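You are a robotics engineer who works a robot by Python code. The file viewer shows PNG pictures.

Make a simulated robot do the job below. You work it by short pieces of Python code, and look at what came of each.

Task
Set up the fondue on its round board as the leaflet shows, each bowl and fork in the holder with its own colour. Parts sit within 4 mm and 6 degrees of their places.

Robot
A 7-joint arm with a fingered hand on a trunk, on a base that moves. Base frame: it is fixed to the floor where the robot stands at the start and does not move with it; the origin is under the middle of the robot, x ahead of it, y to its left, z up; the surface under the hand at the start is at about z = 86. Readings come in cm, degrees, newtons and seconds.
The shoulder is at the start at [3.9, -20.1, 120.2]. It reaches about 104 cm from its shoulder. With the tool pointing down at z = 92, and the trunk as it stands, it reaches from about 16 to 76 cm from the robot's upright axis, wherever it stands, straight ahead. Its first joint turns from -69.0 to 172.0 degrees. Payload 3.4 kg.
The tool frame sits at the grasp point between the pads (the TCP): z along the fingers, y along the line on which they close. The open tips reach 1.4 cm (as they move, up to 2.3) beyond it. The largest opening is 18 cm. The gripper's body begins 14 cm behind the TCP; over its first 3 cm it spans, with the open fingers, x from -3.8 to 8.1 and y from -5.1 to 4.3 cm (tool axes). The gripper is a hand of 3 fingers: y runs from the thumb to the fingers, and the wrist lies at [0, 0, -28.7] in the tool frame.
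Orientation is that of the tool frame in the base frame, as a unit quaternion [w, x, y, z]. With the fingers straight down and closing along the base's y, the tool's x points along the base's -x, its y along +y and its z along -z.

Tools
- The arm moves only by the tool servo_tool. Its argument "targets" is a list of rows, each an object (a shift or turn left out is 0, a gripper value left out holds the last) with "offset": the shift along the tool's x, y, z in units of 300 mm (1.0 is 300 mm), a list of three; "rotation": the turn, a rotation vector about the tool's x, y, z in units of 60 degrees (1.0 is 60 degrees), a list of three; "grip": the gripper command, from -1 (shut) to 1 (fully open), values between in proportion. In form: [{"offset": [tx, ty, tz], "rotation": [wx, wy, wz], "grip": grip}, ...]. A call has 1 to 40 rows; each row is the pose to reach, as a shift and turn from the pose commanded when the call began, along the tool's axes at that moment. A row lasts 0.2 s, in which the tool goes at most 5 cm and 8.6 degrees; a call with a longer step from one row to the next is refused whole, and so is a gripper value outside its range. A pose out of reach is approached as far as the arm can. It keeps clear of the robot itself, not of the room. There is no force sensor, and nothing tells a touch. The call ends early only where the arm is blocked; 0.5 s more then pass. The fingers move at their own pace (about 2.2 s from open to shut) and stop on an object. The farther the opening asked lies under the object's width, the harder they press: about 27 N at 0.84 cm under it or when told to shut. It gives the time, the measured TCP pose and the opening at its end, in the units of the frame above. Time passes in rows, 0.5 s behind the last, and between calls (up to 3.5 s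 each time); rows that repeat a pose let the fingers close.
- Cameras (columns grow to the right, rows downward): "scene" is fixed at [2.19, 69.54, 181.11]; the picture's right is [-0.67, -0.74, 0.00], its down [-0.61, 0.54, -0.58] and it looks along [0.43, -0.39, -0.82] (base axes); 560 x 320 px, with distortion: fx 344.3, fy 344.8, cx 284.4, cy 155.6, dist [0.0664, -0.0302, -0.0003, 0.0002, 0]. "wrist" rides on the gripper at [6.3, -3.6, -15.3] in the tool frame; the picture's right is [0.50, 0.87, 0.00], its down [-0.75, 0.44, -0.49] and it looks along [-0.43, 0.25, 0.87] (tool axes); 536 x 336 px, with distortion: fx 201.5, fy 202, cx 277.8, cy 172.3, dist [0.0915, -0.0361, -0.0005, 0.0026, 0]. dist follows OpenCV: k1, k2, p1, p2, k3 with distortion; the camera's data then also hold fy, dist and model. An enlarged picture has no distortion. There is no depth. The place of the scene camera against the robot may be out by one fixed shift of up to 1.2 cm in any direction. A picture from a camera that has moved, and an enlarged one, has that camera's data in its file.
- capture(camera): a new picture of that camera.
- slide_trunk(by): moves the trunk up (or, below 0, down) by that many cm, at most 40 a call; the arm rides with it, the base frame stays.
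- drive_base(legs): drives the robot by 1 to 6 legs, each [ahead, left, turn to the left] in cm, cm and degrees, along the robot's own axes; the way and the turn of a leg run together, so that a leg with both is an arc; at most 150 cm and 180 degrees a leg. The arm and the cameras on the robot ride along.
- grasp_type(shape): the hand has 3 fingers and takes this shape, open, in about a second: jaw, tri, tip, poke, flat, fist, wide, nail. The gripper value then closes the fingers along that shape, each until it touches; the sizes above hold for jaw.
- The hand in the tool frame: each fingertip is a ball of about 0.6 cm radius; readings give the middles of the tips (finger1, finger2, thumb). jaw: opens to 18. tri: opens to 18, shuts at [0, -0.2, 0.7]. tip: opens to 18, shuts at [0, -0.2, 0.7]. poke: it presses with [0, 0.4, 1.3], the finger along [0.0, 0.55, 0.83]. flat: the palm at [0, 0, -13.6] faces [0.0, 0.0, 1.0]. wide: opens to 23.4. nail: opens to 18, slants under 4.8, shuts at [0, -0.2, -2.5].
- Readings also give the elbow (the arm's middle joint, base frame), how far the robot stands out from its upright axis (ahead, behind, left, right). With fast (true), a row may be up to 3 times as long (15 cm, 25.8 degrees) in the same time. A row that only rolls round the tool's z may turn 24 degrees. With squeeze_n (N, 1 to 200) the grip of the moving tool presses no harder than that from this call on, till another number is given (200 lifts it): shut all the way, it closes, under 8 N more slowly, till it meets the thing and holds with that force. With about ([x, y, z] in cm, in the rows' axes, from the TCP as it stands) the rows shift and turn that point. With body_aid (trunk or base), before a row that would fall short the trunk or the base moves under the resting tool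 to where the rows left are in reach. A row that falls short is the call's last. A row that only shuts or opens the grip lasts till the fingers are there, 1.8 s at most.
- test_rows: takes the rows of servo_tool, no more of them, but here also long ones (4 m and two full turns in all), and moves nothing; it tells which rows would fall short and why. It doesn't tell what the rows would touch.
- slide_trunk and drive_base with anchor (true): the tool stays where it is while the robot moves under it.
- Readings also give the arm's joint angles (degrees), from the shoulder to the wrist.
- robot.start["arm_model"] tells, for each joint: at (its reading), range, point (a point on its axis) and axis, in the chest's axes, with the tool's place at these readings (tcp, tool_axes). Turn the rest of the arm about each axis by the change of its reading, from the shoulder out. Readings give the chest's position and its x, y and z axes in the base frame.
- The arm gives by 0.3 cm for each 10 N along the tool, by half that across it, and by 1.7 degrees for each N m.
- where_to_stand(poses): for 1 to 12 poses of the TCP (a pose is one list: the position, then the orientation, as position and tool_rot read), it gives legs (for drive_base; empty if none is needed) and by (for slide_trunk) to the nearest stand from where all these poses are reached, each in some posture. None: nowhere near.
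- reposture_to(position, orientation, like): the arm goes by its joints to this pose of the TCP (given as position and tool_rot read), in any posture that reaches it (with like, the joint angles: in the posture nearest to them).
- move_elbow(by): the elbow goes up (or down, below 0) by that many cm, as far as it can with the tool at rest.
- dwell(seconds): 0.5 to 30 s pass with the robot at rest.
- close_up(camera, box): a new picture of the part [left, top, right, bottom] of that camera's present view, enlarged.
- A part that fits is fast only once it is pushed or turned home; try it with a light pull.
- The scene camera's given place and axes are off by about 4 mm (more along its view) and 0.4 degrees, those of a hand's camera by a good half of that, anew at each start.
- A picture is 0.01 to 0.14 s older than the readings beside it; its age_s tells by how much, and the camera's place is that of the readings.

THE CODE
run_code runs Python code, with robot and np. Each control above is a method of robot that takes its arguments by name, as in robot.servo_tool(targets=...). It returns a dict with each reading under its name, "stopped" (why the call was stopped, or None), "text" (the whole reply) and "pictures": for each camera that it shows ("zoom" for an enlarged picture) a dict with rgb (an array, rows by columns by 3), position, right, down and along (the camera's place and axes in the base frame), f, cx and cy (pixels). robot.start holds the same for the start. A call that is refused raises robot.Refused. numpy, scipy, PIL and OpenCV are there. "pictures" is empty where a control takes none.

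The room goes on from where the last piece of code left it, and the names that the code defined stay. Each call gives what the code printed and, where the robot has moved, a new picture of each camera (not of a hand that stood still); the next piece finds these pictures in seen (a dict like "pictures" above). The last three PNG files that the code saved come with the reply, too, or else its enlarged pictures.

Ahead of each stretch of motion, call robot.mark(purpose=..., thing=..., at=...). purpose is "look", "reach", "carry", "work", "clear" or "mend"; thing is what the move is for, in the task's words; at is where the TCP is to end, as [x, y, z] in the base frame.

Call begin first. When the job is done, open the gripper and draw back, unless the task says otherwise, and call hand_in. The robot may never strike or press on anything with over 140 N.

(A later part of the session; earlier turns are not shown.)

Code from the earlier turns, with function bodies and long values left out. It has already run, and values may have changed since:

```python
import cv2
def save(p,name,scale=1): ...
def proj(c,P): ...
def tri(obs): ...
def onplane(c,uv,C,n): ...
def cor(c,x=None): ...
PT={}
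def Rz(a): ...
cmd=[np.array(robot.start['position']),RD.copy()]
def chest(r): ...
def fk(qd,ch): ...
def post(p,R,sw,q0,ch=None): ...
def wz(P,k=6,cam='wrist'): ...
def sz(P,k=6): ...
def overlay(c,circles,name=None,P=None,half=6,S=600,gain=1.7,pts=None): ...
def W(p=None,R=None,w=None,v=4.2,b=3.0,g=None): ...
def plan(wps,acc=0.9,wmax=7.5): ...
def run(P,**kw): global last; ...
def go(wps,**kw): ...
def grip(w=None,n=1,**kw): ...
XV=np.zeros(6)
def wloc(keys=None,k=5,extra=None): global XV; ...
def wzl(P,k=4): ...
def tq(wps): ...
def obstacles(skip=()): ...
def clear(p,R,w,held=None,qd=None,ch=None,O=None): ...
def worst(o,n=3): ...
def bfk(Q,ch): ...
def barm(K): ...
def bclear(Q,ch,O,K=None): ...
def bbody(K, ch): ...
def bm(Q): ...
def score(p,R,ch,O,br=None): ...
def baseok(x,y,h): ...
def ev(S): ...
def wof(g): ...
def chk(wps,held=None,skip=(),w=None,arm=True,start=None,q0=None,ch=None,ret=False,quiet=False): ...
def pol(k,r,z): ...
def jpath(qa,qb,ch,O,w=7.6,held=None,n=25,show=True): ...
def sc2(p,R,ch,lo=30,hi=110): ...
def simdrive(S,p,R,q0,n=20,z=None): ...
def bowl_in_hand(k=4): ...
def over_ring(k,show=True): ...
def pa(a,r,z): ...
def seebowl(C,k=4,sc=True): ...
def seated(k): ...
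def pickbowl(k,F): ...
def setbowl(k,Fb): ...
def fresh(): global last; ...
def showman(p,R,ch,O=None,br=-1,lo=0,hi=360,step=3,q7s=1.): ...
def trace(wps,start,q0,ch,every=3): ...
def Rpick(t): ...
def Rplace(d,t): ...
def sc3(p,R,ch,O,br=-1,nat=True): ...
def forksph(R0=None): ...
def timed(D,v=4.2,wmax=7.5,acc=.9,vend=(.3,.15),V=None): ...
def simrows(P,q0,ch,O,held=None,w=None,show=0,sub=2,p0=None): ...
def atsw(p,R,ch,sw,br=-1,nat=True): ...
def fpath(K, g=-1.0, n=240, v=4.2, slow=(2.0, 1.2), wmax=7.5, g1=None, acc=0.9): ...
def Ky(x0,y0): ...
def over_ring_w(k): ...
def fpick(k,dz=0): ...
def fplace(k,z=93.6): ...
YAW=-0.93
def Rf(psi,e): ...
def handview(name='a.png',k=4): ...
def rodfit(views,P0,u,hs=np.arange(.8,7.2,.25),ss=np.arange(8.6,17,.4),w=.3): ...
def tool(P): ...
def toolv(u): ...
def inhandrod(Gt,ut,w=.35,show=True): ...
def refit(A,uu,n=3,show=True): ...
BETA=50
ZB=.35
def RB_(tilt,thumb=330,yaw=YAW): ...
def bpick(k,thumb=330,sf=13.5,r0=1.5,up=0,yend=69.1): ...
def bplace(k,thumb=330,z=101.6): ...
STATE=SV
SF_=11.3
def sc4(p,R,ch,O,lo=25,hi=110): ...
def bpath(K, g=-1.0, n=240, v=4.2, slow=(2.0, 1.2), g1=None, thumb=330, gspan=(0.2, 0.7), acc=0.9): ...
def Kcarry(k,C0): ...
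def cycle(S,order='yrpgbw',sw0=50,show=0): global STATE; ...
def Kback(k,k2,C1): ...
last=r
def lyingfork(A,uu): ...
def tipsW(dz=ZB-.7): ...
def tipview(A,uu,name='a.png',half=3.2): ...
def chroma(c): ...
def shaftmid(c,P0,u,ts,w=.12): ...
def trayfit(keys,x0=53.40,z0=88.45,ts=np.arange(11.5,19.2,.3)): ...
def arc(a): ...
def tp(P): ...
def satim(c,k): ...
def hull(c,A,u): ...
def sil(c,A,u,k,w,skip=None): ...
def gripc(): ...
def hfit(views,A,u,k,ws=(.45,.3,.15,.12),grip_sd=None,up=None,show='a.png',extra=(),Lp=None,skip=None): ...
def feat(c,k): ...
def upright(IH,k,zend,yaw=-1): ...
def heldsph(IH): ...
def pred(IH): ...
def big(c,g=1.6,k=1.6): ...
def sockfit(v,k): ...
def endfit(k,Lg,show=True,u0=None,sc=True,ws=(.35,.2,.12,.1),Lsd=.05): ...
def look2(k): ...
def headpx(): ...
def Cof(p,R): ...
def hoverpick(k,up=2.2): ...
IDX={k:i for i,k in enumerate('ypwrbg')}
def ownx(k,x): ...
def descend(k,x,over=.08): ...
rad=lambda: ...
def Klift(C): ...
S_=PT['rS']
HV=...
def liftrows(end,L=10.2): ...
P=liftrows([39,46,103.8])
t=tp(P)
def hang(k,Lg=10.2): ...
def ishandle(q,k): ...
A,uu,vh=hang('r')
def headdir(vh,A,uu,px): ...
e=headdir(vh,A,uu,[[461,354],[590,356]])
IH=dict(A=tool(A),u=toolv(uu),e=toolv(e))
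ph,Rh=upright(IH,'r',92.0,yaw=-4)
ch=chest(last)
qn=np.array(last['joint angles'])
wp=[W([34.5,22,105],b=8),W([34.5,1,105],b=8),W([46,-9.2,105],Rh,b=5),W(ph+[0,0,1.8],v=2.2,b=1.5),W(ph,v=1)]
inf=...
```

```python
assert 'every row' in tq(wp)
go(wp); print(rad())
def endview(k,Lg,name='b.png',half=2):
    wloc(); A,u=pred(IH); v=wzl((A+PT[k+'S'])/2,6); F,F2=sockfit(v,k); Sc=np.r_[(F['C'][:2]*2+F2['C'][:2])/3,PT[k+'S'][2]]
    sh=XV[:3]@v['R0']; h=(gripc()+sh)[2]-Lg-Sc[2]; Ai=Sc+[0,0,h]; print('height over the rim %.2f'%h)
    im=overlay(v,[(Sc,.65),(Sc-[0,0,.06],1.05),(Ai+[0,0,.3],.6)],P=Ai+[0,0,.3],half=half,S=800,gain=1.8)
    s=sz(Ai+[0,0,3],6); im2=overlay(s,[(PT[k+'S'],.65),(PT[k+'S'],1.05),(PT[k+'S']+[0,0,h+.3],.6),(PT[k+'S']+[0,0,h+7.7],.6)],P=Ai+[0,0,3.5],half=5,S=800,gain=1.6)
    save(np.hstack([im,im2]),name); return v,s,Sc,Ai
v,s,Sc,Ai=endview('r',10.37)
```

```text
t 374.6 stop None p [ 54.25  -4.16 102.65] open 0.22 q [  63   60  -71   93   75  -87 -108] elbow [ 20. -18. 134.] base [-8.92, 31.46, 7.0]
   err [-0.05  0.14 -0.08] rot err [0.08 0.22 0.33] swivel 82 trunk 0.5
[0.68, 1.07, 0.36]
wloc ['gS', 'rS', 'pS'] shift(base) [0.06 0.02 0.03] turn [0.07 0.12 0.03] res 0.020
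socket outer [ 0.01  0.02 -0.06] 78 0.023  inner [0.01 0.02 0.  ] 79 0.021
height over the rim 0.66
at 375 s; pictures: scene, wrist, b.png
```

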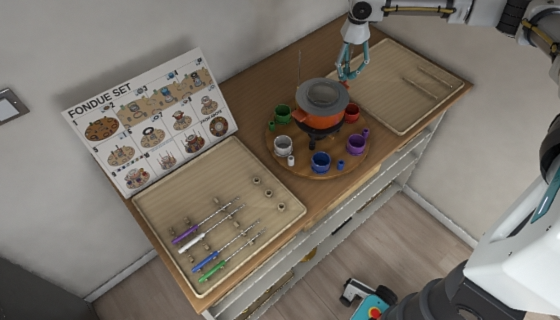

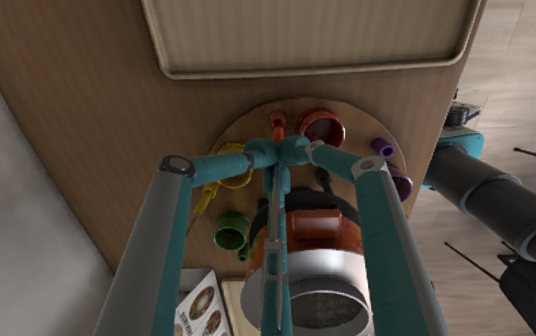

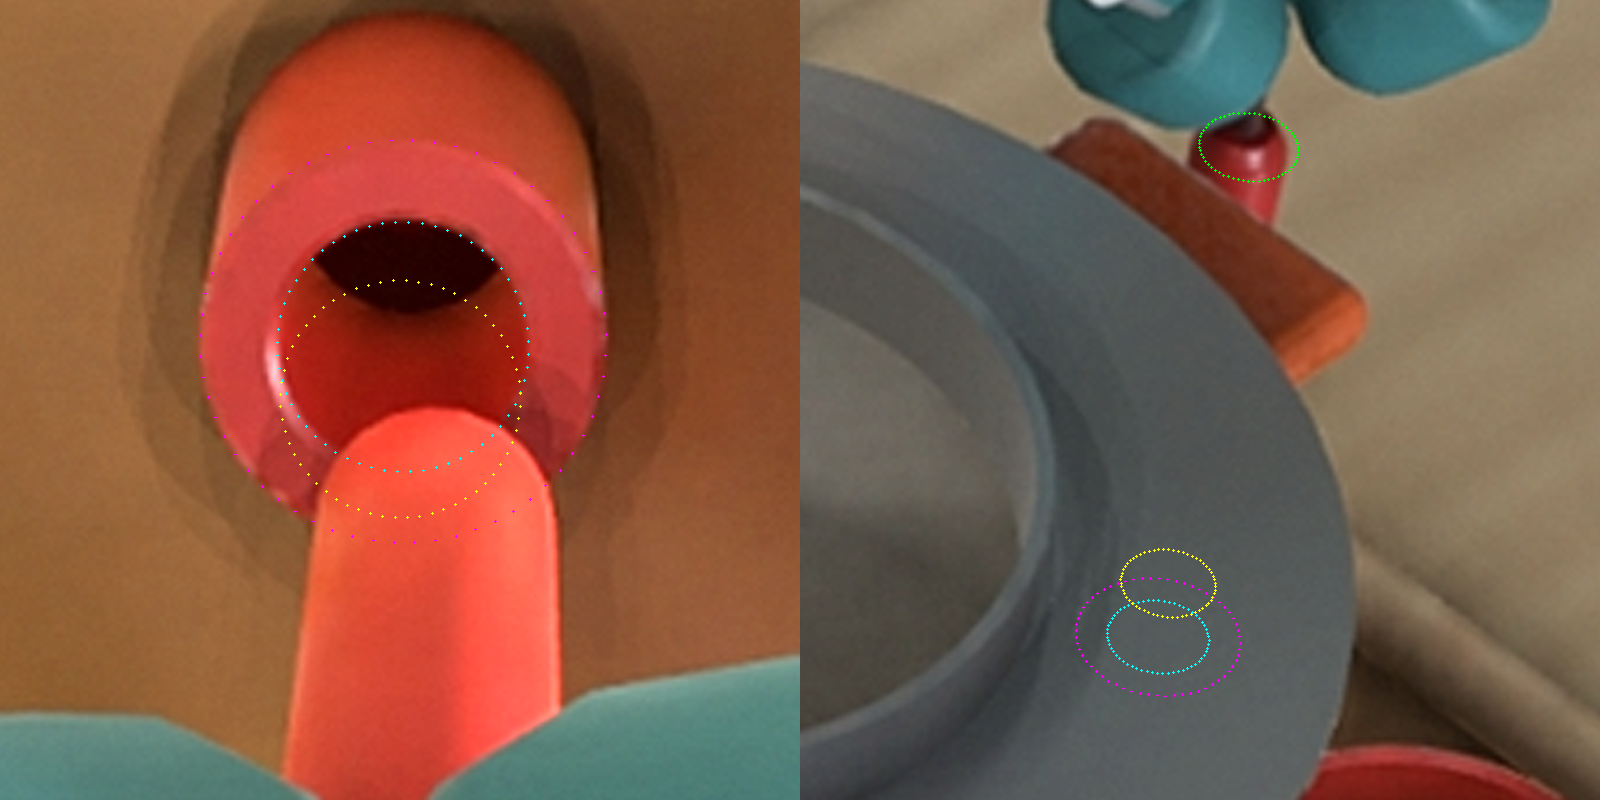

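```python
def ovw(v,P,px,half=2,S=800):
    d=(P-v['position'])@v['along']; ce=proj(v,P); sc=S/(2*half*v['f']/d); return onplane(v,((np.array(px,float)-S/2)/sc+ce)[None],P,np.array([0,0,1.]))[0]-P
off=ovw(v,Ai+[0,0,.3],[435,526]); print(off)
go([W(cmd[0]+[-off[0],-off[1],-.35],v=.6)]); print(rad())
v,s,Sc,Ai=endview('r',10.37)
A,u=pred(IH); vh=wz(A+u*19.8,3.5); save(cv2.resize(np.clip(vh['rgb']*2.,0,255).astype(np.uint8),None,fx=2,fy=2,interpolation=cv2.INTER_CUBIC),'c.png')
```

```text
[-0.14  0.65  0.  ]
t 375.3 stop None p [ 54.58  -4.94 102.21] open 0.22 q [  63   60  -71   92   75  -86 -109] elbow [ 20. -17. 134.] base [-8.92, 31.45, 7.0]
   err [ 0.14  0.01 -0.17] rot err [0.08 0.22 0.23] swivel 82 trunk 0.5
[0.68, 1.07, 0.36]
wloc ['gS', 'pS'] shift(base) [-0.02 -0.09  0.1 ] turn [ 0.03 -0.    0.08] res 0.006
socket outer [-0.    0.   -0.06] 69 0.037  inner [-0.04  0.    0.  ] 61 0.031
height over the rim 0.29
at 375 s; pictures: scene, wrist, b.png, c.png
```

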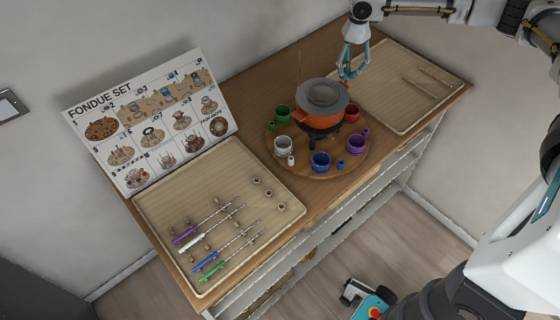

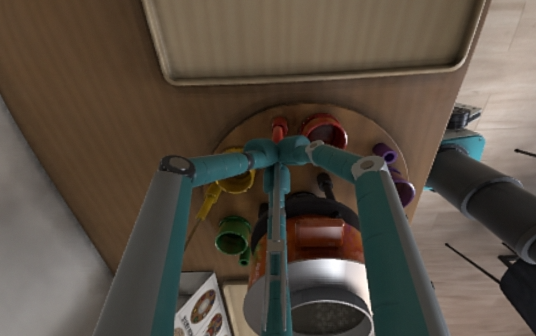

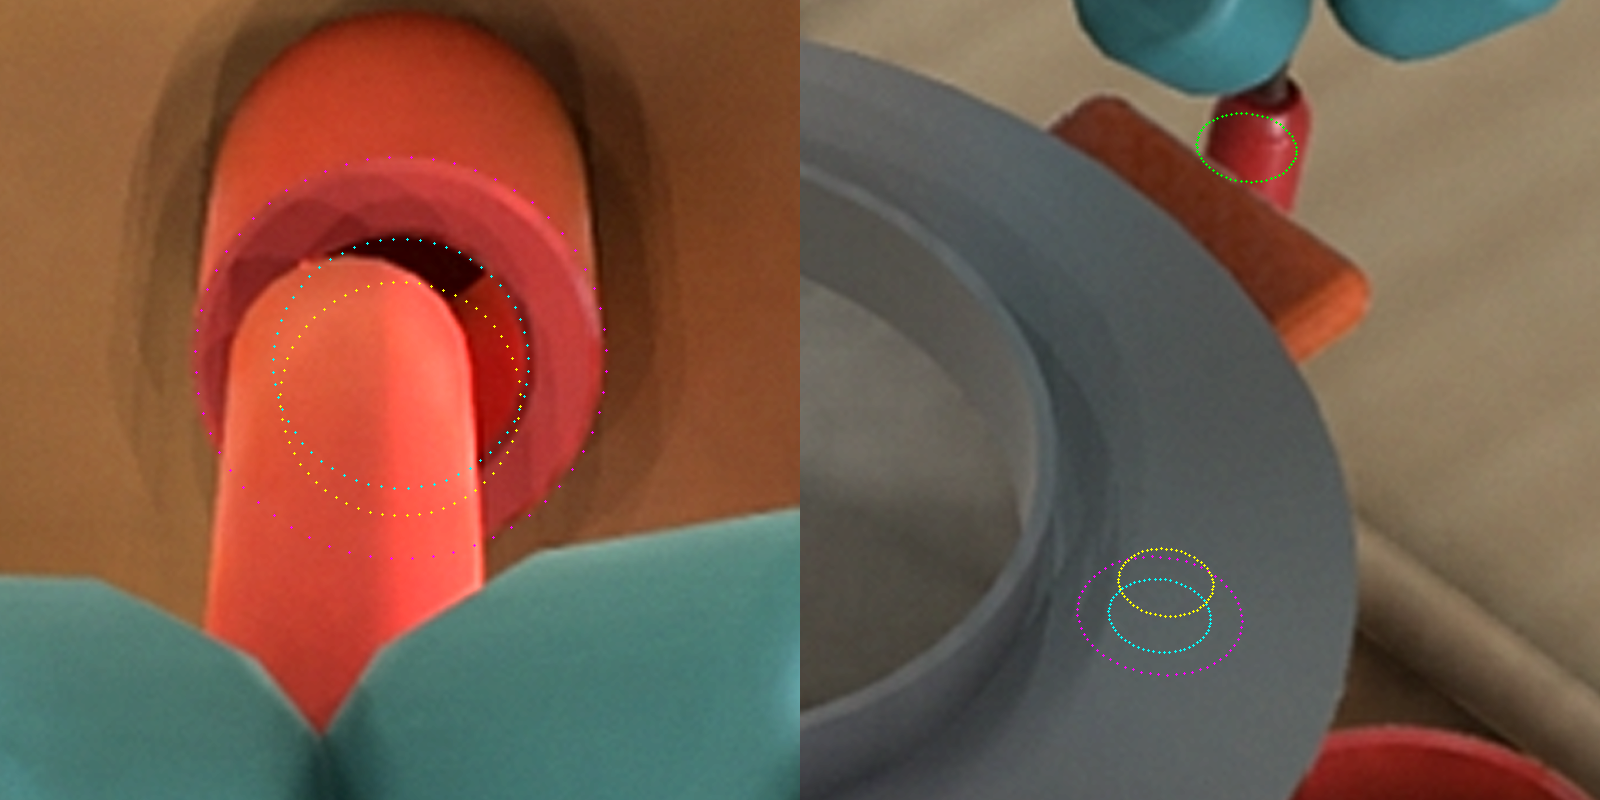

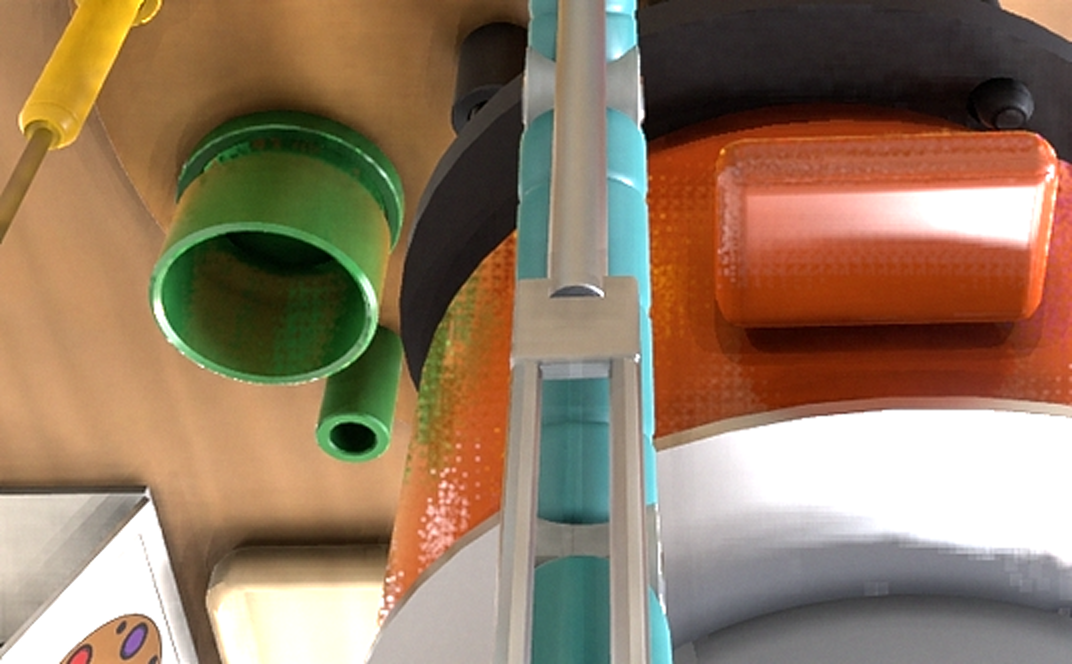

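```python
off=ovw(v,Ai+[0,0,.3],[351,375]); print(off)
def slow(d,n):
    c0=cmd[0].copy(); t=np.arange(1,n+1)/n; return run([(c0+np.array(d)*(3*a*a-2*a**3),cmd[1].copy(),-1.) for a in t])
slow([-off[0]*.85,-off[1]*.85,-.12],3); print(rad())
v,s,Sc,Ai=endview('r',10.37)
```

```text
[ 0.24 -0.14  0.  ]
t 376.1 stop None p [ 54.32  -4.69 102.23] open 0.22 q [  63   60  -71   92   75  -86 -109] elbow [ 20. -18. 134.] base [-8.92, 31.46, 7.0]
   err [ 0.08  0.14 -0.03] rot err [0.08 0.22 0.33] swivel 82 trunk 0.5
[0.68, 1.07, 0.36]
wloc ['gS'] shift(base) [ 0.1  -0.02  0.01] turn [ 0.    0.04 -0.02] res 0.002
socket outer [ 0.02  0.02 -0.06] 66 0.027  inner [-0.01  0.01  0.  ] 63 0.025
height over the rim 0.22
at 376 s; pictures: scene, wrist, b.png
```

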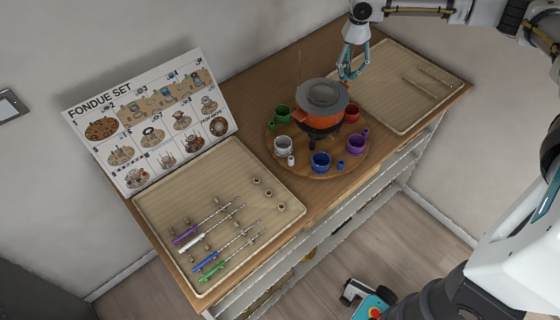

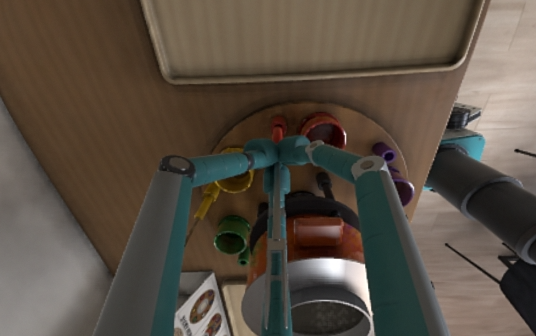

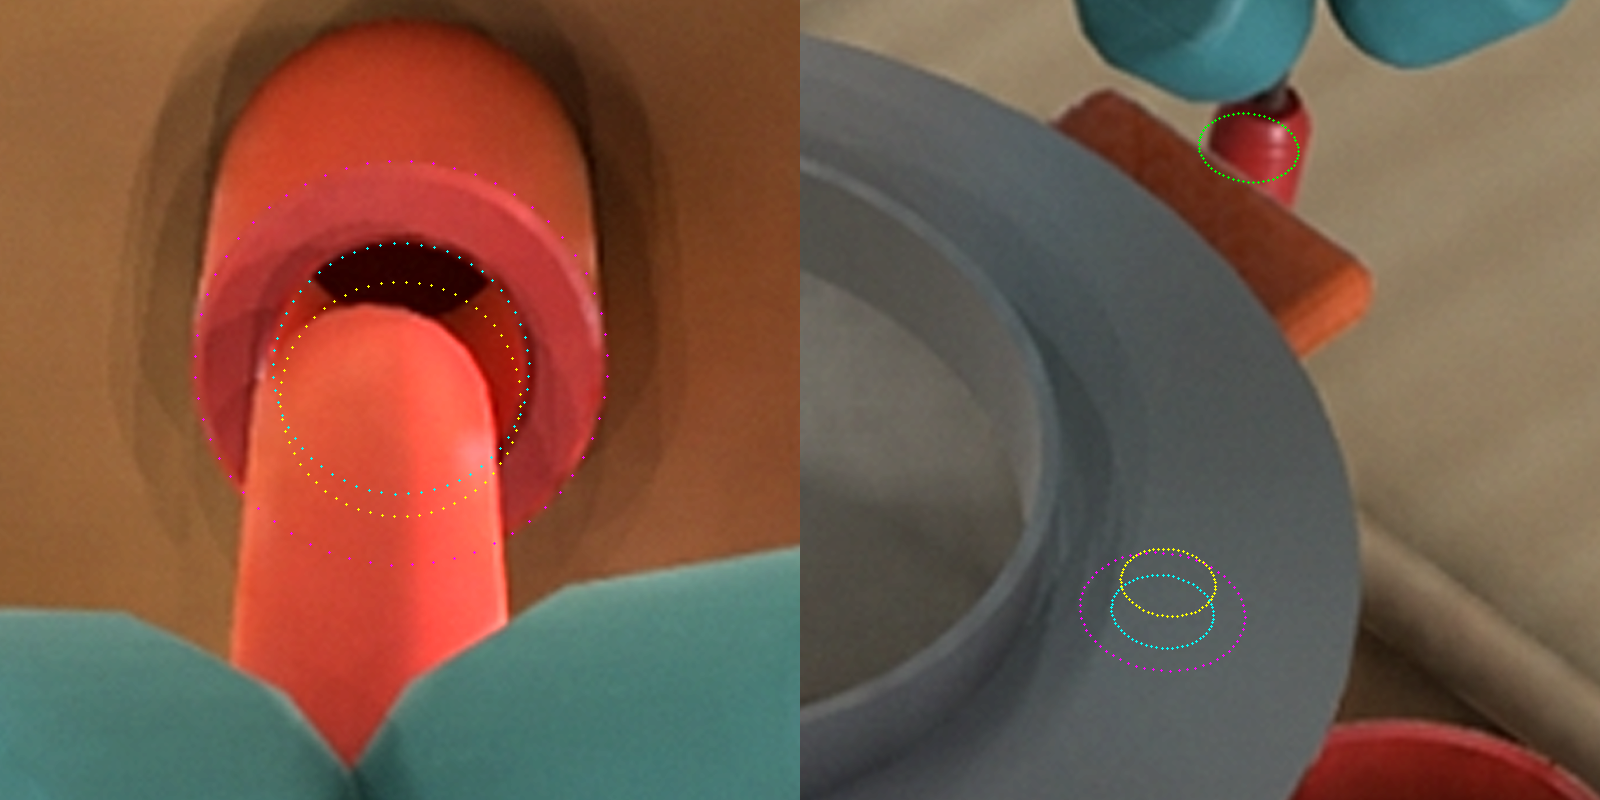

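```python
off=ovw(v,Ai+[0,0,.3],[373,424]); print(off)
def enter(off,depth=1.15,f=.8):
    c0=cmd[0].copy(); d=np.array([-off[0]*f,-off[1]*f,0])
    return run([(c0+d*a+[0,0,-b],cmd[1].copy(),-1.) for a,b in((.5,.02),(1,.1),(1,.35),(1,.75),(1,depth))])
enter(off); look2('r')
```

```text
[0.14 0.12 0.  ]
t 377.6 stop None p [ 54.19  -4.77 100.88] open 0.22 q [  62   59  -71   91   74  -85 -109] elbow [ 19. -17. 133.] base [-8.92, 31.46, 7.0]
   err [ 0.06  0.15 -0.23] rot err [0.08 0.22 0.33] swivel 83 trunk 0.5
at 378 s; pictures: scene, wrist, a.png
```

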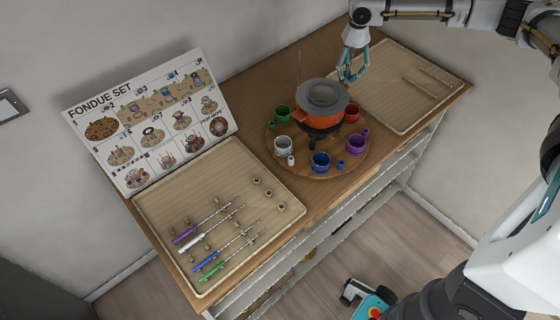

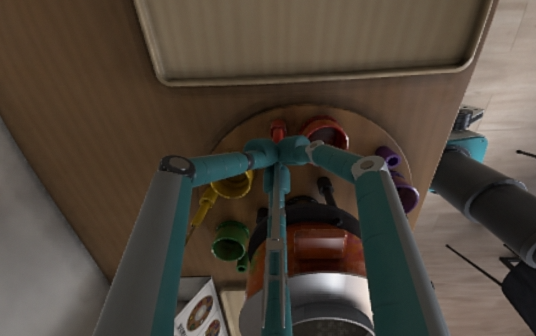

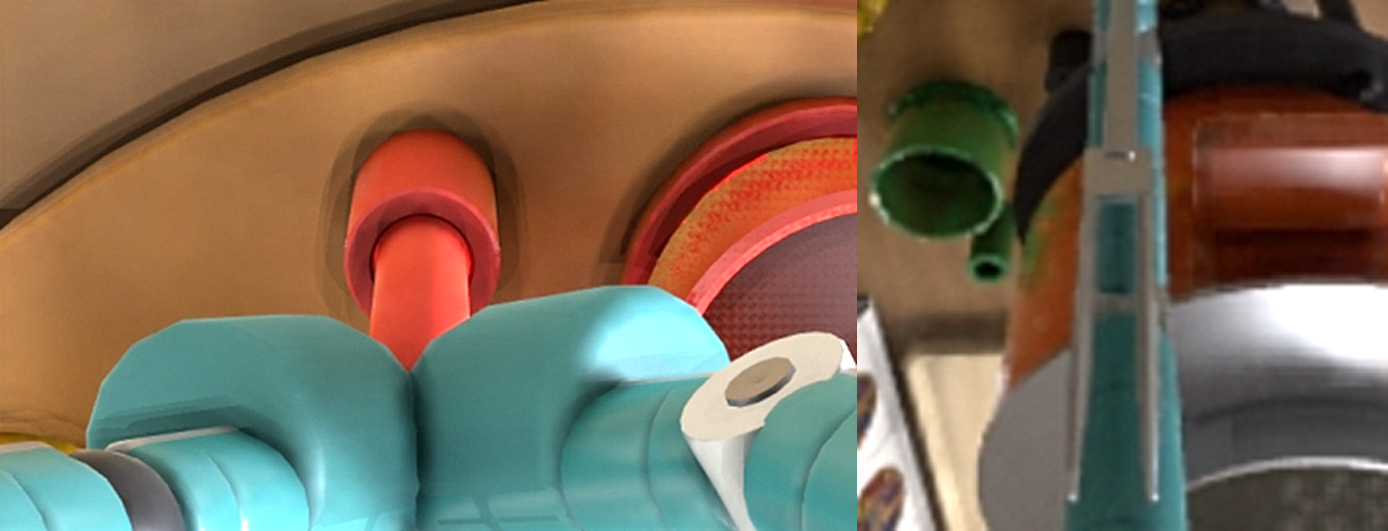

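```python
def pushhome(k,Lg,yaw=0,extra=.15):
    wloc(); c=robot.capture(camera='wrist')['pictures']['wrist']; Gc=gripc()+XV[:3]@cor(dict(c))['R0']; d=np.r_[PT[k+'S'][:2]-Gc[:2],88.2+Lg-extra-Gc[2]]; print('push',d); assert abs(d[2])<2.9 and np.linalg.norm(d[:2])<.9
    h0=headpx(); c0=cmd[0].copy(); G0=gripc()-np.array(last['position']); R1=Rz(yaw)@cmd[1]; sh=G0-Rz(yaw)@G0
    go([W(c0+d*[.9,.9,.35]+sh*.6,Rz(yaw*.6)@cmd[1],v=.7,b=.3),W(c0+d+sh,R1,v=.7)])
    h1=headpx(); v=wz(PT[k+'S']+[0,0,.5],6)
    save(np.hstack([big(v,2)]+[cv2.resize(np.clip(h*1.6,0,255).astype(np.uint8),(531,531),interpolation=cv2.INTER_CUBIC) for h in(h0,h1)]),'a.png')
pushhome('r',10.37)
robot.mark(purpose='clear',thing='red fork',at=[float(v_) for v_ in cmd[0]+[-6,-5,5]])
grip(2.4); STATE['fork']['r']='set'
s=sz(PT['rS']+[0,0,10],4); v=wz(PT['rS']+[0,0,3],4); save(np.hstack([big(v,2),big(s)]),'b.png')
c0=cmd[0].copy(); pk,Rk=hoverpick('p'); pk[0]-=.25; e=np.array([np.cos(np.radians(207)),np.sin(np.radians(207)),0])
wp=[W(c0+[0,0,3.2]+e*.2,b=1.5,v=2.5),W(c0+[0,0,5]+e*8,b=3),W([34,-2,103.5],b=6),W([35,24,103],RB_(5),w=1.7,b=8),W([45,45,100],RB_(28),b=6),W(pk+[0,-1,5],Rk,b=2.5),W(pk,v=1.5)]
qd,res,inf=simrows(plan(wp),last['joint angles'],chest(last),obstacles(),show=3); print(tq(wp),inf['Q'][:,1].max())
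```

```text
wloc ['gS'] shift(base) [-0.06 -0.03 -0.06] turn [-0.03 -0.03  0.01] res 0.002
push [ 0.37  0.3  -2.04]
t 378.7 stop None p [54.64 -4.35 99.06] open 0.22 q [  63   58  -74   90   75  -83 -109] elbow [ 20. -17. 133.] base [-8.93, 31.46, 7.0]
   err [ 0.14  0.27 -0.  ] rot err [0.08 0.22 0.33] swivel 85 trunk 0.5
t 379.9 stop None p [54.62 -4.38 99.07] open 2.62 q [  63   58  -74   90   75  -83 -109] elbow [ 20. -17. 133.] base [-8.92, 31.46, 7.0]
   err [0.12 0.24 0.01] rot err [0.08 0.22 0.33] swivel 85 trunk 0.5
   tips [[1.47, 0.85, 0.7], [-1.71, 0.91, 0.61], [-0.02, -1.82, 0.79]]
    0 [ 54.  -5. 100.] z [ 0. -0. -1.] x [-0.6 -0.8  0. ] [  63   59  -74   90   75  -83 -109] sw 84 E [ 20. -17. 133.] rfork/dist 0.2, handles/mid 0.9 
    3 [ 52.  -6. 103.] z [ 0. -0. -1.] x [-0.6 -0.8  0. ] [  64   65  -73   97   77  -85 -108] sw 85 E [ 17. -20. 135.] rfork/pad 1.0, handles/mid 2.0 
    6 [ 45.  -7. 104.] z [ 0. -0. -1.] x [-0.6 -0.8  0. ] [  61   75  -72  112   78  -83 -103] sw 90 E [ 12. -24. 137.] handles/mid 4.7, rfork/prox 6.3 
    9 [ 36.  -2. 104.] z [ 0. -0. -1.] x [-0.6 -0.8  0. ] [ 57  81 -74 130  75 -81 -90] sw 93 E [  8. -25. 139.] pot/mid 8.3, handles/mid 9.7 
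    12 [ 34.   8. 103.] z [ 0.  0. -1.] x [-0.5 -0.8 -0. ] [ 58  72 -75 136  72 -85 -77] sw 87 E [ 13. -23. 135.] pot/mid 5.2, collar/mid 8.4 
    15 [ 35.  20. 103.] z [ 0.   0.1 -1. ] x [-0.5 -0.9 -0.1] [ 59  55 -76 133  70 -89 -66] sw 79 E [ 21. -16. 131.] pot/mid 4.9, collar/prox 7.5 
    18 [ 39.  32. 102.] z [ 0.   0.2 -1. ] x [-0.5 -0.8 -0.2] [ 59  42 -76 123  68 -83 -66] sw 73 E [ 25.  -9. 128.] handles/prox 7.8, pot/prox 9.0 
    21 [ 44.  42. 100.] z [ 0.   0.4 -0.9] x [-0.5 -0.8 -0.4] [ 57  32 -74 108  67 -72 -71] sw 68 E [ 27.  -3. 125.] handles/cam 9.6, pot/cam 10.5 
    24 [47. 51. 98.] z [ 0.   0.6 -0.8] x [-0.5 -0.7 -0.5] [ 55  21 -73  92  68 -61 -79] sw 63 E [ 28.   4. 122.] pfork/pad 6.8, wfork/pad 6.9 
    27 [50. 57. 94.] z [ 0.   0.6 -0.8] x [-0.5 -0.7 -0.6] [ 53  12 -73  78  71 -53 -88] sw 59 E [ 27.  10. 121.] wfork/pad 3.3, pfork/pad 3.4 
    30 [50. 58. 91.] z [ 0.   0.6 -0.8] x [-0.5 -0.7 -0.6] [ 51   9 -73  72  71 -50 -92] sw 58 E [ 27.  12. 120.] wfork/pad 0.0, pfork/pad 0.4 
31 rows; rfork/dist@2 -0.0, wfork/pad@30 0.0, pfork/pad@30 0.4, handles/mid@0 0.9, trayL/pad@30 1.3, table/pad@30 1.9 | fails 0 margin 8 body 18 maxstep 7 q [ 51   9 -73  72  71 -50 -92] sw 58
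every row is in reach 81.47268967201371
at 380 s; pictures: scene, wrist, a.png, b.png
```

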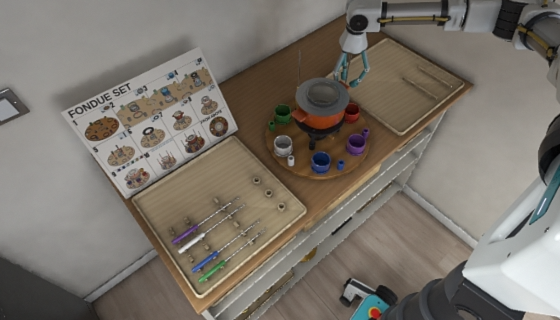

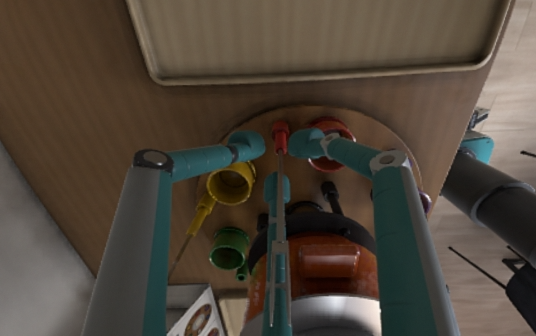

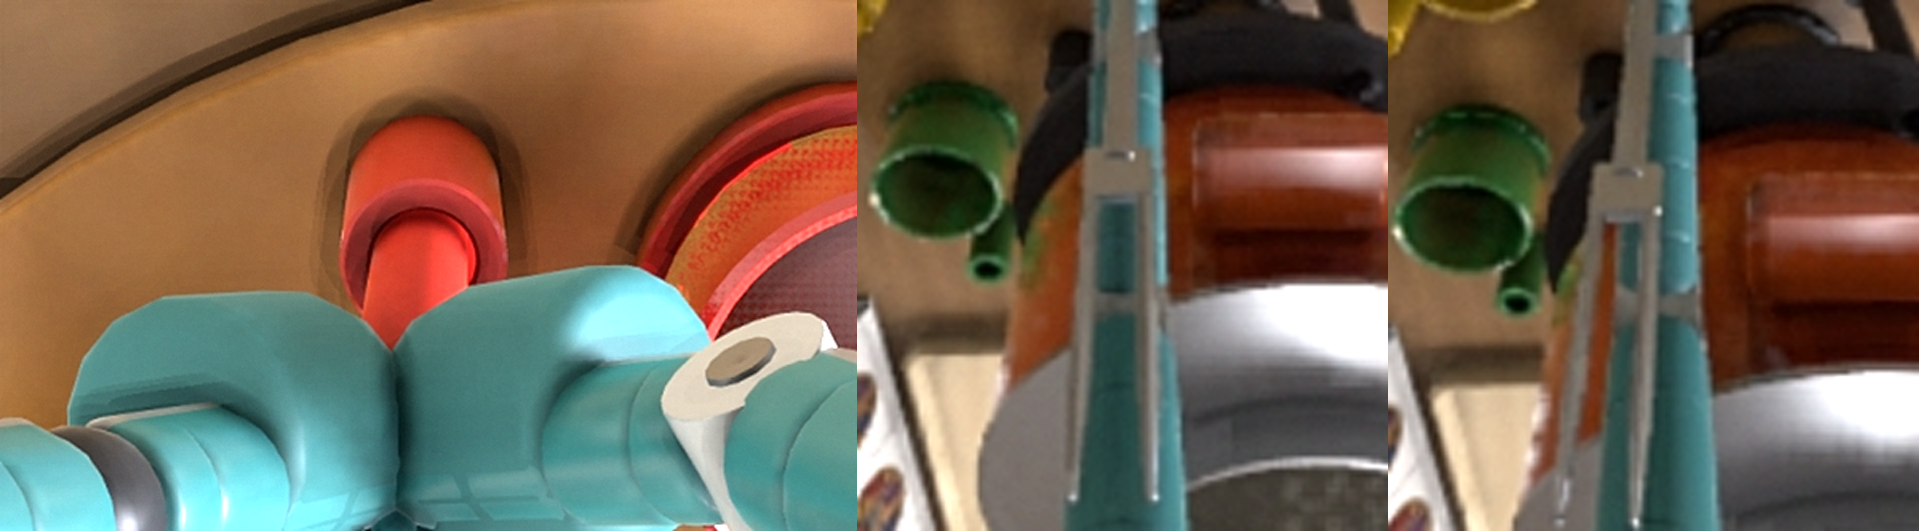

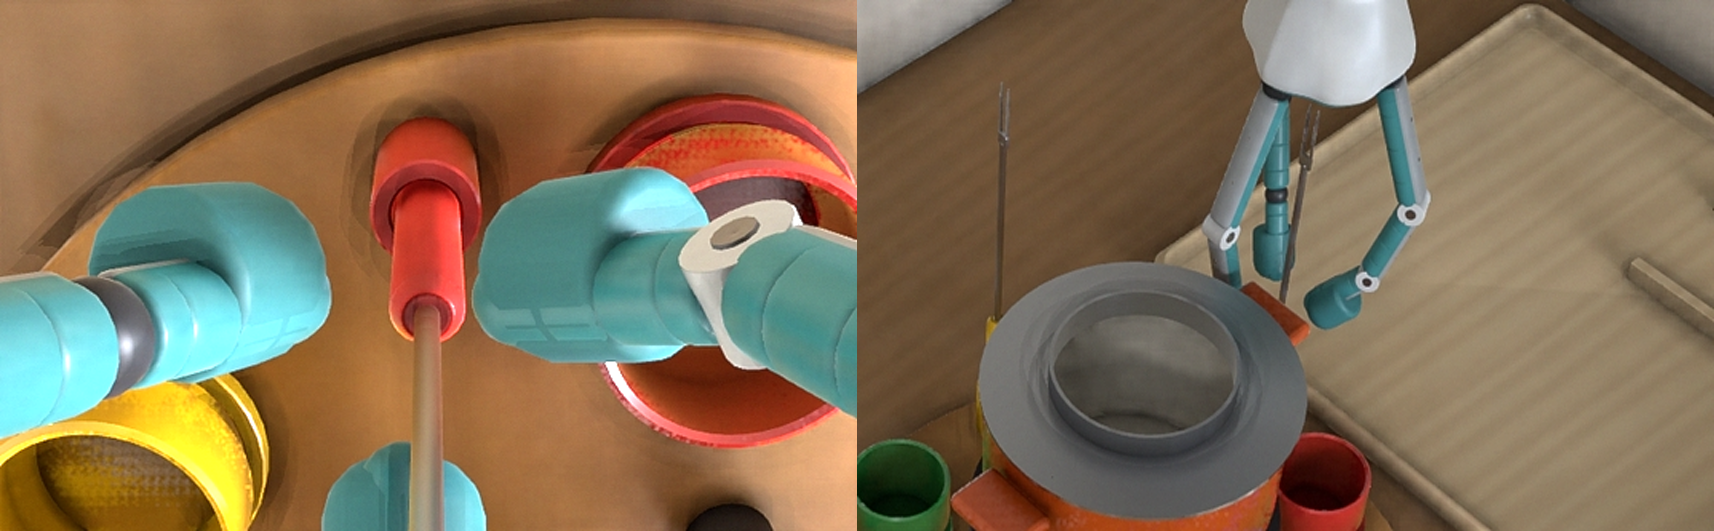

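```python
wloc(); Pq=np.r_[PT['rS'][:2],109.3]; vh=wzl(Pq,2.2); sh=sz(Pq,6)
save(np.hstack([cv2.resize(np.clip(vh['rgb'][:,168:368]*2.,0,255).astype(np.uint8),None,fx=3,fy=3,interpolation=cv2.INTER_CUBIC)[:954],cv2.resize(np.clip(sh['rgb'][106:212,230:330]*2.,0,255).astype(np.uint8),None,fx=9,fy=9,interpolation=cv2.INTER_CUBIC)]),'a.png'); print(vh['rgb'].shape,sh['rgb'].shape)
```

```text
wloc ['gS'] shift(base) [-0.05 -0.01 -0.03] turn [-0.02 -0.02  0.01] res 0.001
(332, 536, 3) (318, 560, 3)
at 380 s; pictures: a.png
```

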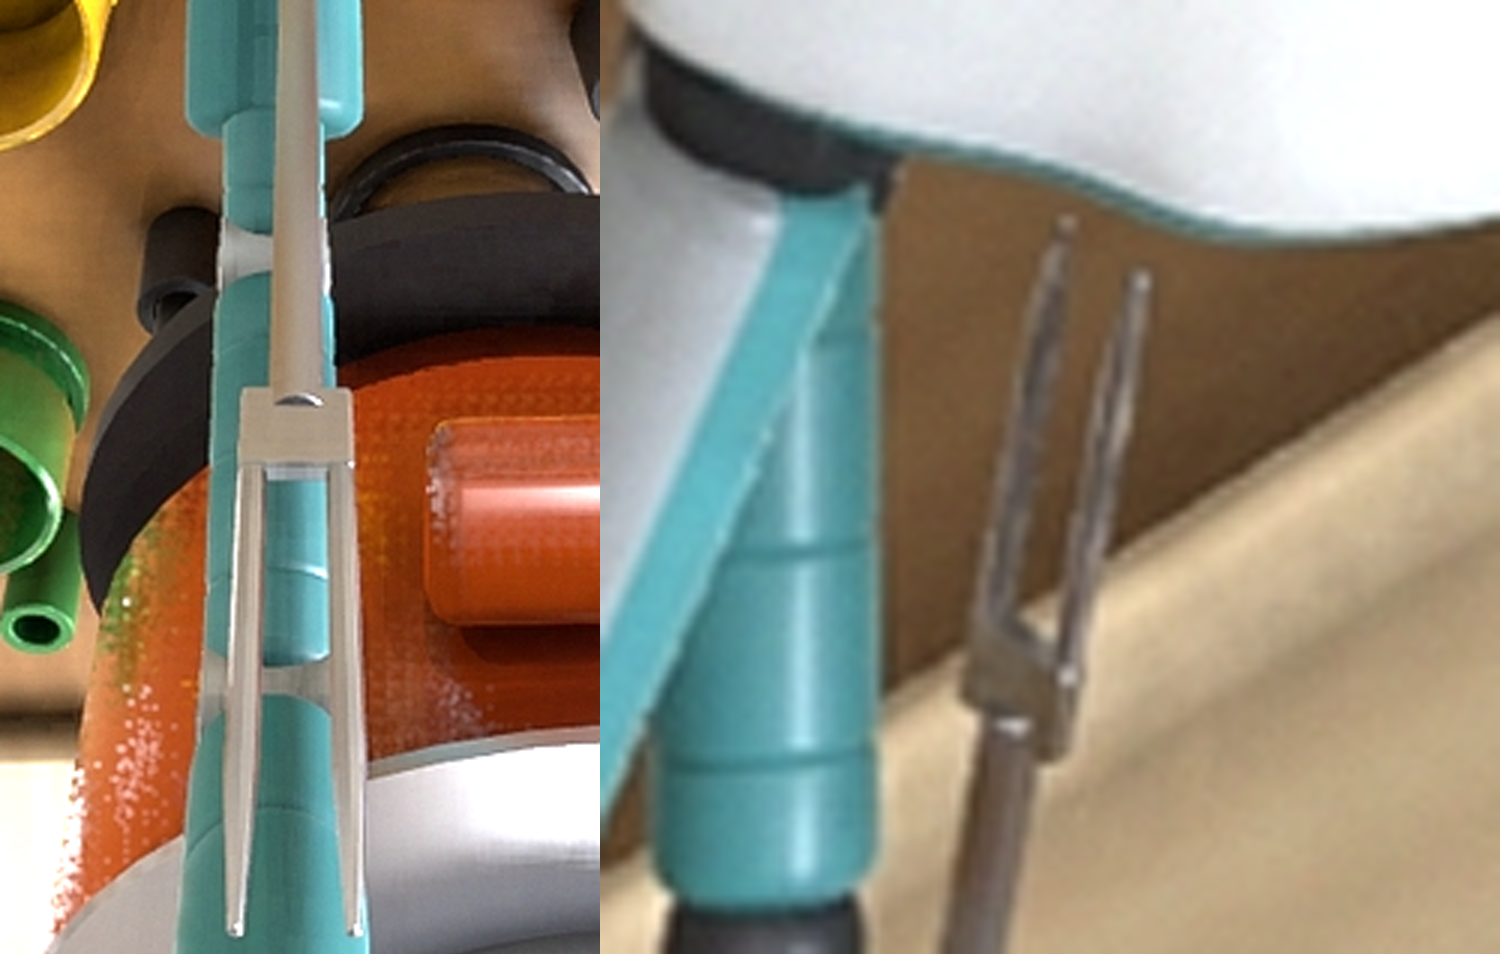

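```python
wp_=lambda x,y:np.array([168+(x+.5)/3-.5,(y+.5)/3-.5]); sp_=lambda x,y:np.array([230+(x-600+.5)/9-.5,106+(y+.5)/9-.5])
T1=tri([(vh,wp_(235,930)),(sh,sp_(1066,222))]); T2=tri([(vh,wp_(354,930)),(sh,sp_(1141,274))]); print(T1,T2)
m=(T1[0]+T2[0])/2; e=T1[0]-T2[0]; print('tips',m,'lean',np.degrees((m[:2]-PT['rS'][:2])/21),'prongs',np.degrees(np.arctan2(e[1],e[0])))
E=onplane(vh,np.array([wp_(239,462),wp_(355,463)]),m-[0,0,2.8],np.array([0,0,1.])); e=E[0]-E[1]; print('head edge',np.degrees(np.arctan2(e[1],e[0])),np.linalg.norm(e))
Pq=np.r_[PT['yS'][:2],109.3]; vy=wzl(Pq,4); sy=sz(Pq,6)
save(np.hstack([cv2.resize(np.clip(vy['rgb'][7:325,168:368]*2.,0,255).astype(np.uint8),None,fx=3,fy=3,interpolation=cv2.INTER_CUBIC)[:954],cv2.resize(np.clip(sy['rgb'][106:212,230:330]*2.,0,255).astype(np.uint8),None,fx=9,fy=9,interpolation=cv2.INTER_CUBIC)]),'a.png')
```

```text
(array([ 54.54,  -4.11, 110.97]), [np.float64(0.024581847991715415), np.float64(0.024581847991704167)]) (array([ 53.95,  -4.08, 110.96]), [np.float64(0.028412513104609027), np.float64(0.028412513104620788)])
tips [ 54.24  -4.09 110.96] lean [-0.06  0.08] prongs -2.3526256264718297
head edge -3.2512138073204673 0.7838996131144942
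at 380 s; pictures: a.png
```

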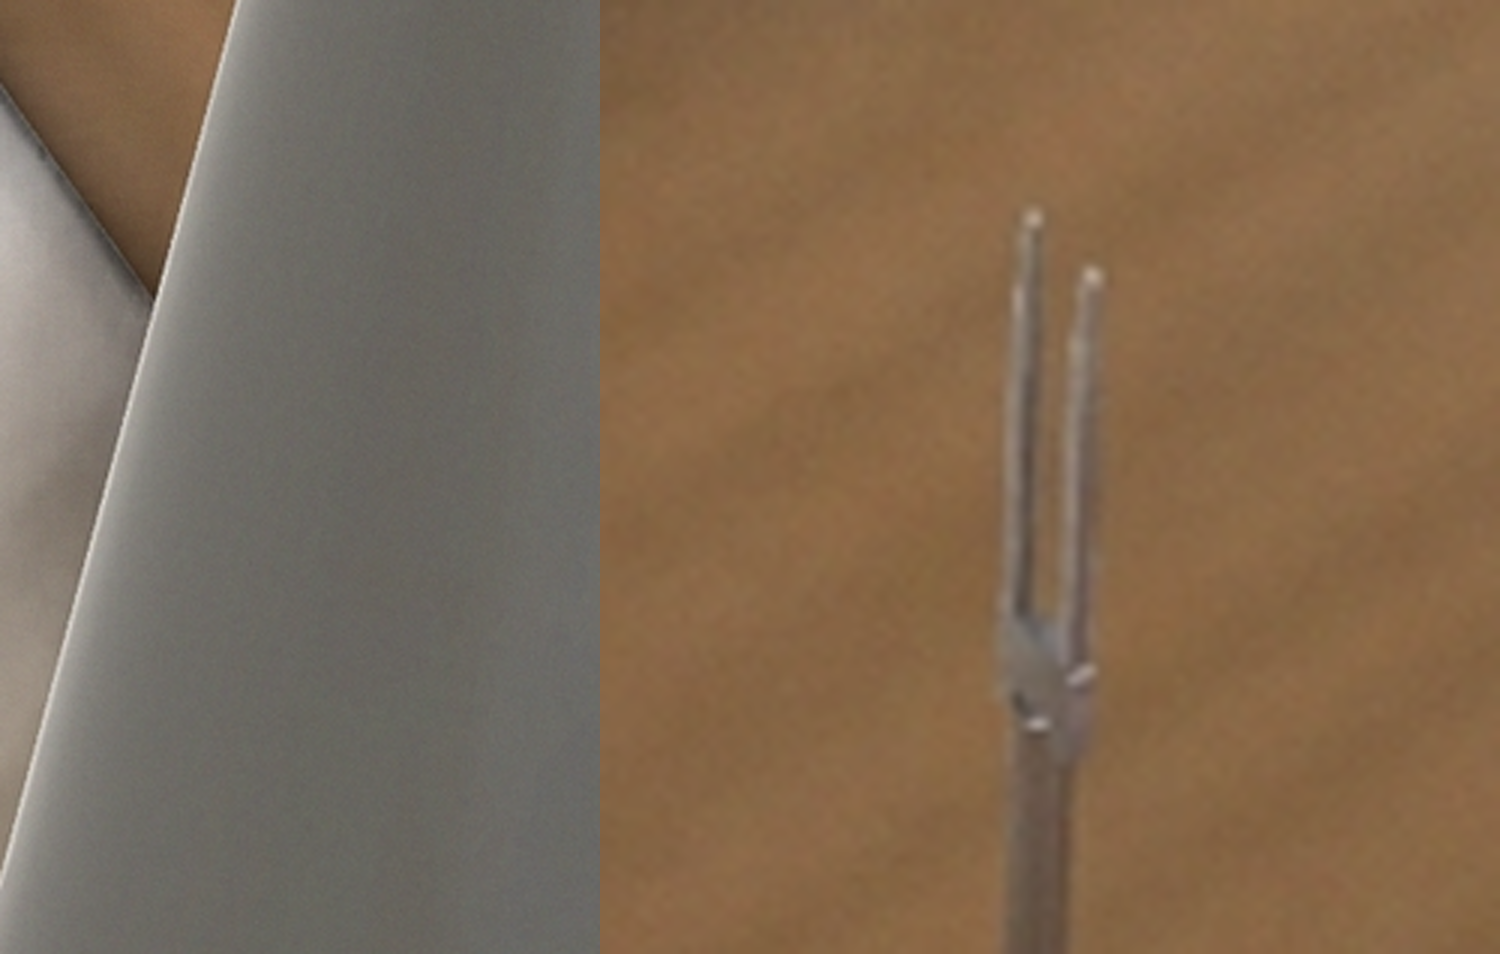

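```python
def tipcheck(k,c,px):
    T=onplane(c,np.array([sp_(*p) for p in px]),np.array([0,0,110.96]),np.array([0,0,1.])); m=T.mean(0); e=T[0]-T[1]; print(k,'tips off',m[:2]-PT[k+'S'][:2],'prongs %.1f'%np.degrees(np.arctan2(e[1],e[0])),'spread %.2f'%np.linalg.norm(e))
tipcheck('r',sh,[(1066,222),(1141,274)]); tipcheck('y',sy,[(1033,215),(1093,273)])
cen=np.r_[PT['rS'][:2]-np.array(last['position'])[:2],0]; print(cen)
wp=[W(c0+[0,0,3.2]+cen+e*0,b=1.2,v=2.5)]; e=np.array([np.cos(np.radians(207)),np.sin(np.radians(207)),0])
wp+=[W(c0+cen+[0,0,5]+e*8,b=3),W([34,-2,103.5],b=6),W([35,24,103],RB_(5),w=1.7,b=8),W([45,45,100],RB_(28),b=6),W(pk+[0,-1,5],Rk,b=2.5),W(pk,v=1.5)]
qd,res,inf=simrows(plan(wp),last['joint angles'],chest(last),obstacles()); t=tq(wp); print(t); assert 'every row' in t and res['handles'][0]>.6 and res['rfork'][0]>.1
robot.mark(purpose='reach',thing='purple fork',at=[float(v_) for v_ in pk-[0,0,2.2]])
go(wp)
x=trayfit('pwbg'); print(ownx('p',x))
```

```text
r tips off [-0.05  0.04] prongs -2.6 spread 0.60
y tips off [-0.05  0.03] prongs -9.5 spread 0.62
[-0.35  0.26  0.  ]
31 rows; wfork/pad@30 0.0, rfork/dist@0 0.3, pfork/pad@30 0.4, handles/mid@2 0.6, trayL/pad@30 1.3, table/pad@30 1.9 | fails 0 margin 8 body 18 maxstep 7 q [ 51   9 -73  72  71 -50 -92] sw 58
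every row is in reach
t 386.7 stop None p [49.76 58.58 90.54] open 1.66 q [ 51   9 -72  72  70 -51 -92] elbow [ 26.  12. 120.] base [-8.92, 31.45, 7.0]
   err [ 0.09  0.43 -0.16] rot err [ 0.15 -0.03  0.11] swivel 57 trunk 0.5
dx 0.017 dz -0.007 dyaw -0.60 slope -0.04 ['p -0.031(25)', 'w 0.044(26)', 'b -0.061(26)', 'g 0.008(21)']
(array([50.83, 69.05, 88.44]), array([-0.06, -1.  ,  0.  ]))
at 387 s; pictures: scene, wrist, 1416_zoom.png, 1418_zoom.png, 1420_zoom.png
```

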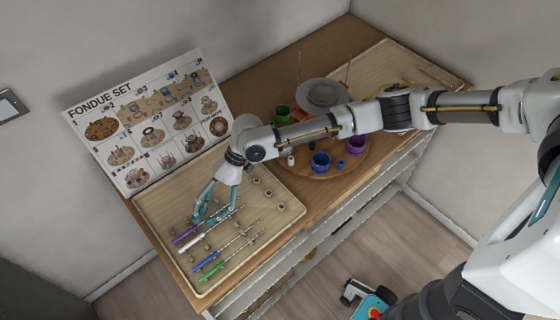

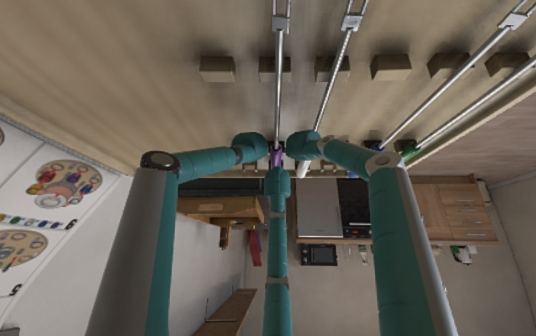

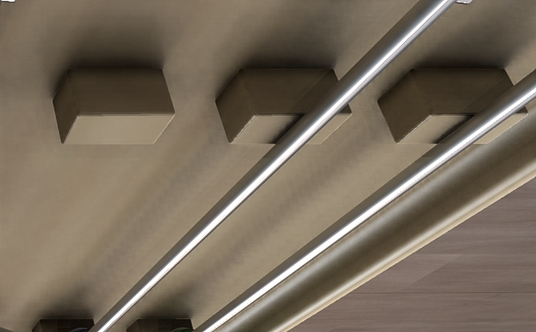

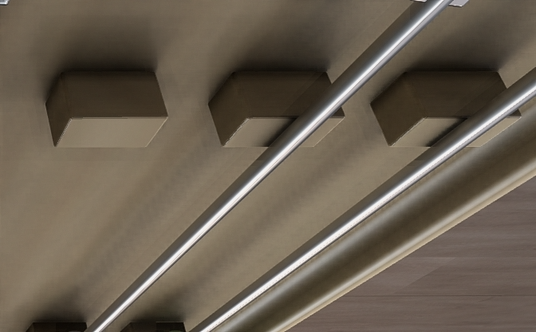

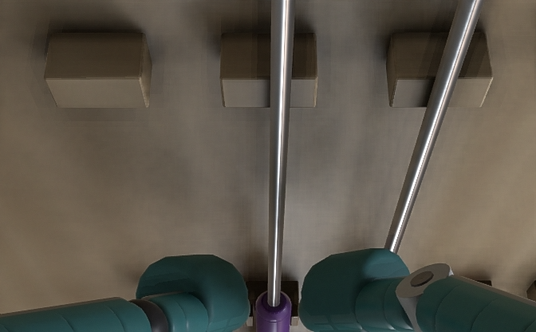

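```python
import inspect
print(SF_,BETA,YAW,ZB)
k='p'; u=Rz(YAW)@[0,-1,0]; P0=np.array([53.40+x[0]-3.416*IDX[k]+.066,69.05,88.45+x[1]]); print(P0,u)
v=wz(P0+u*13,3)
im=np.clip(v['rgb']*1.8,0,255).astype(np.uint8); im=cv2.resize(im,None,fx=2,fy=2,interpolation=cv2.INTER_CUBIC)
for t in np.arange(0,23,1.):
    q=proj(v,P0+u*t)*2+.5; cv2.circle(im,(int(q[0]),int(q[1])),2,(255,0,0),-1); cv2.putText(im,'%d'%t,(int(q[0])+25,int(q[1])),0,.4,(255,255,0),1)
save(im,'a.png')
s=sz(P0+u*11,4); save(big(s,1.5,2),'b.png')
print(v['position'],v['along'],v['right'])
```

```text
11.3 50 -0.93 0.35
[50.07 69.05 88.44] [-0.02 -1.    0.  ]
[49.46 42.87 97.71] [ 0.01  0.94 -0.35] [-1.    0.02  0.  ]
at 387 s; pictures: a.png, b.png
```

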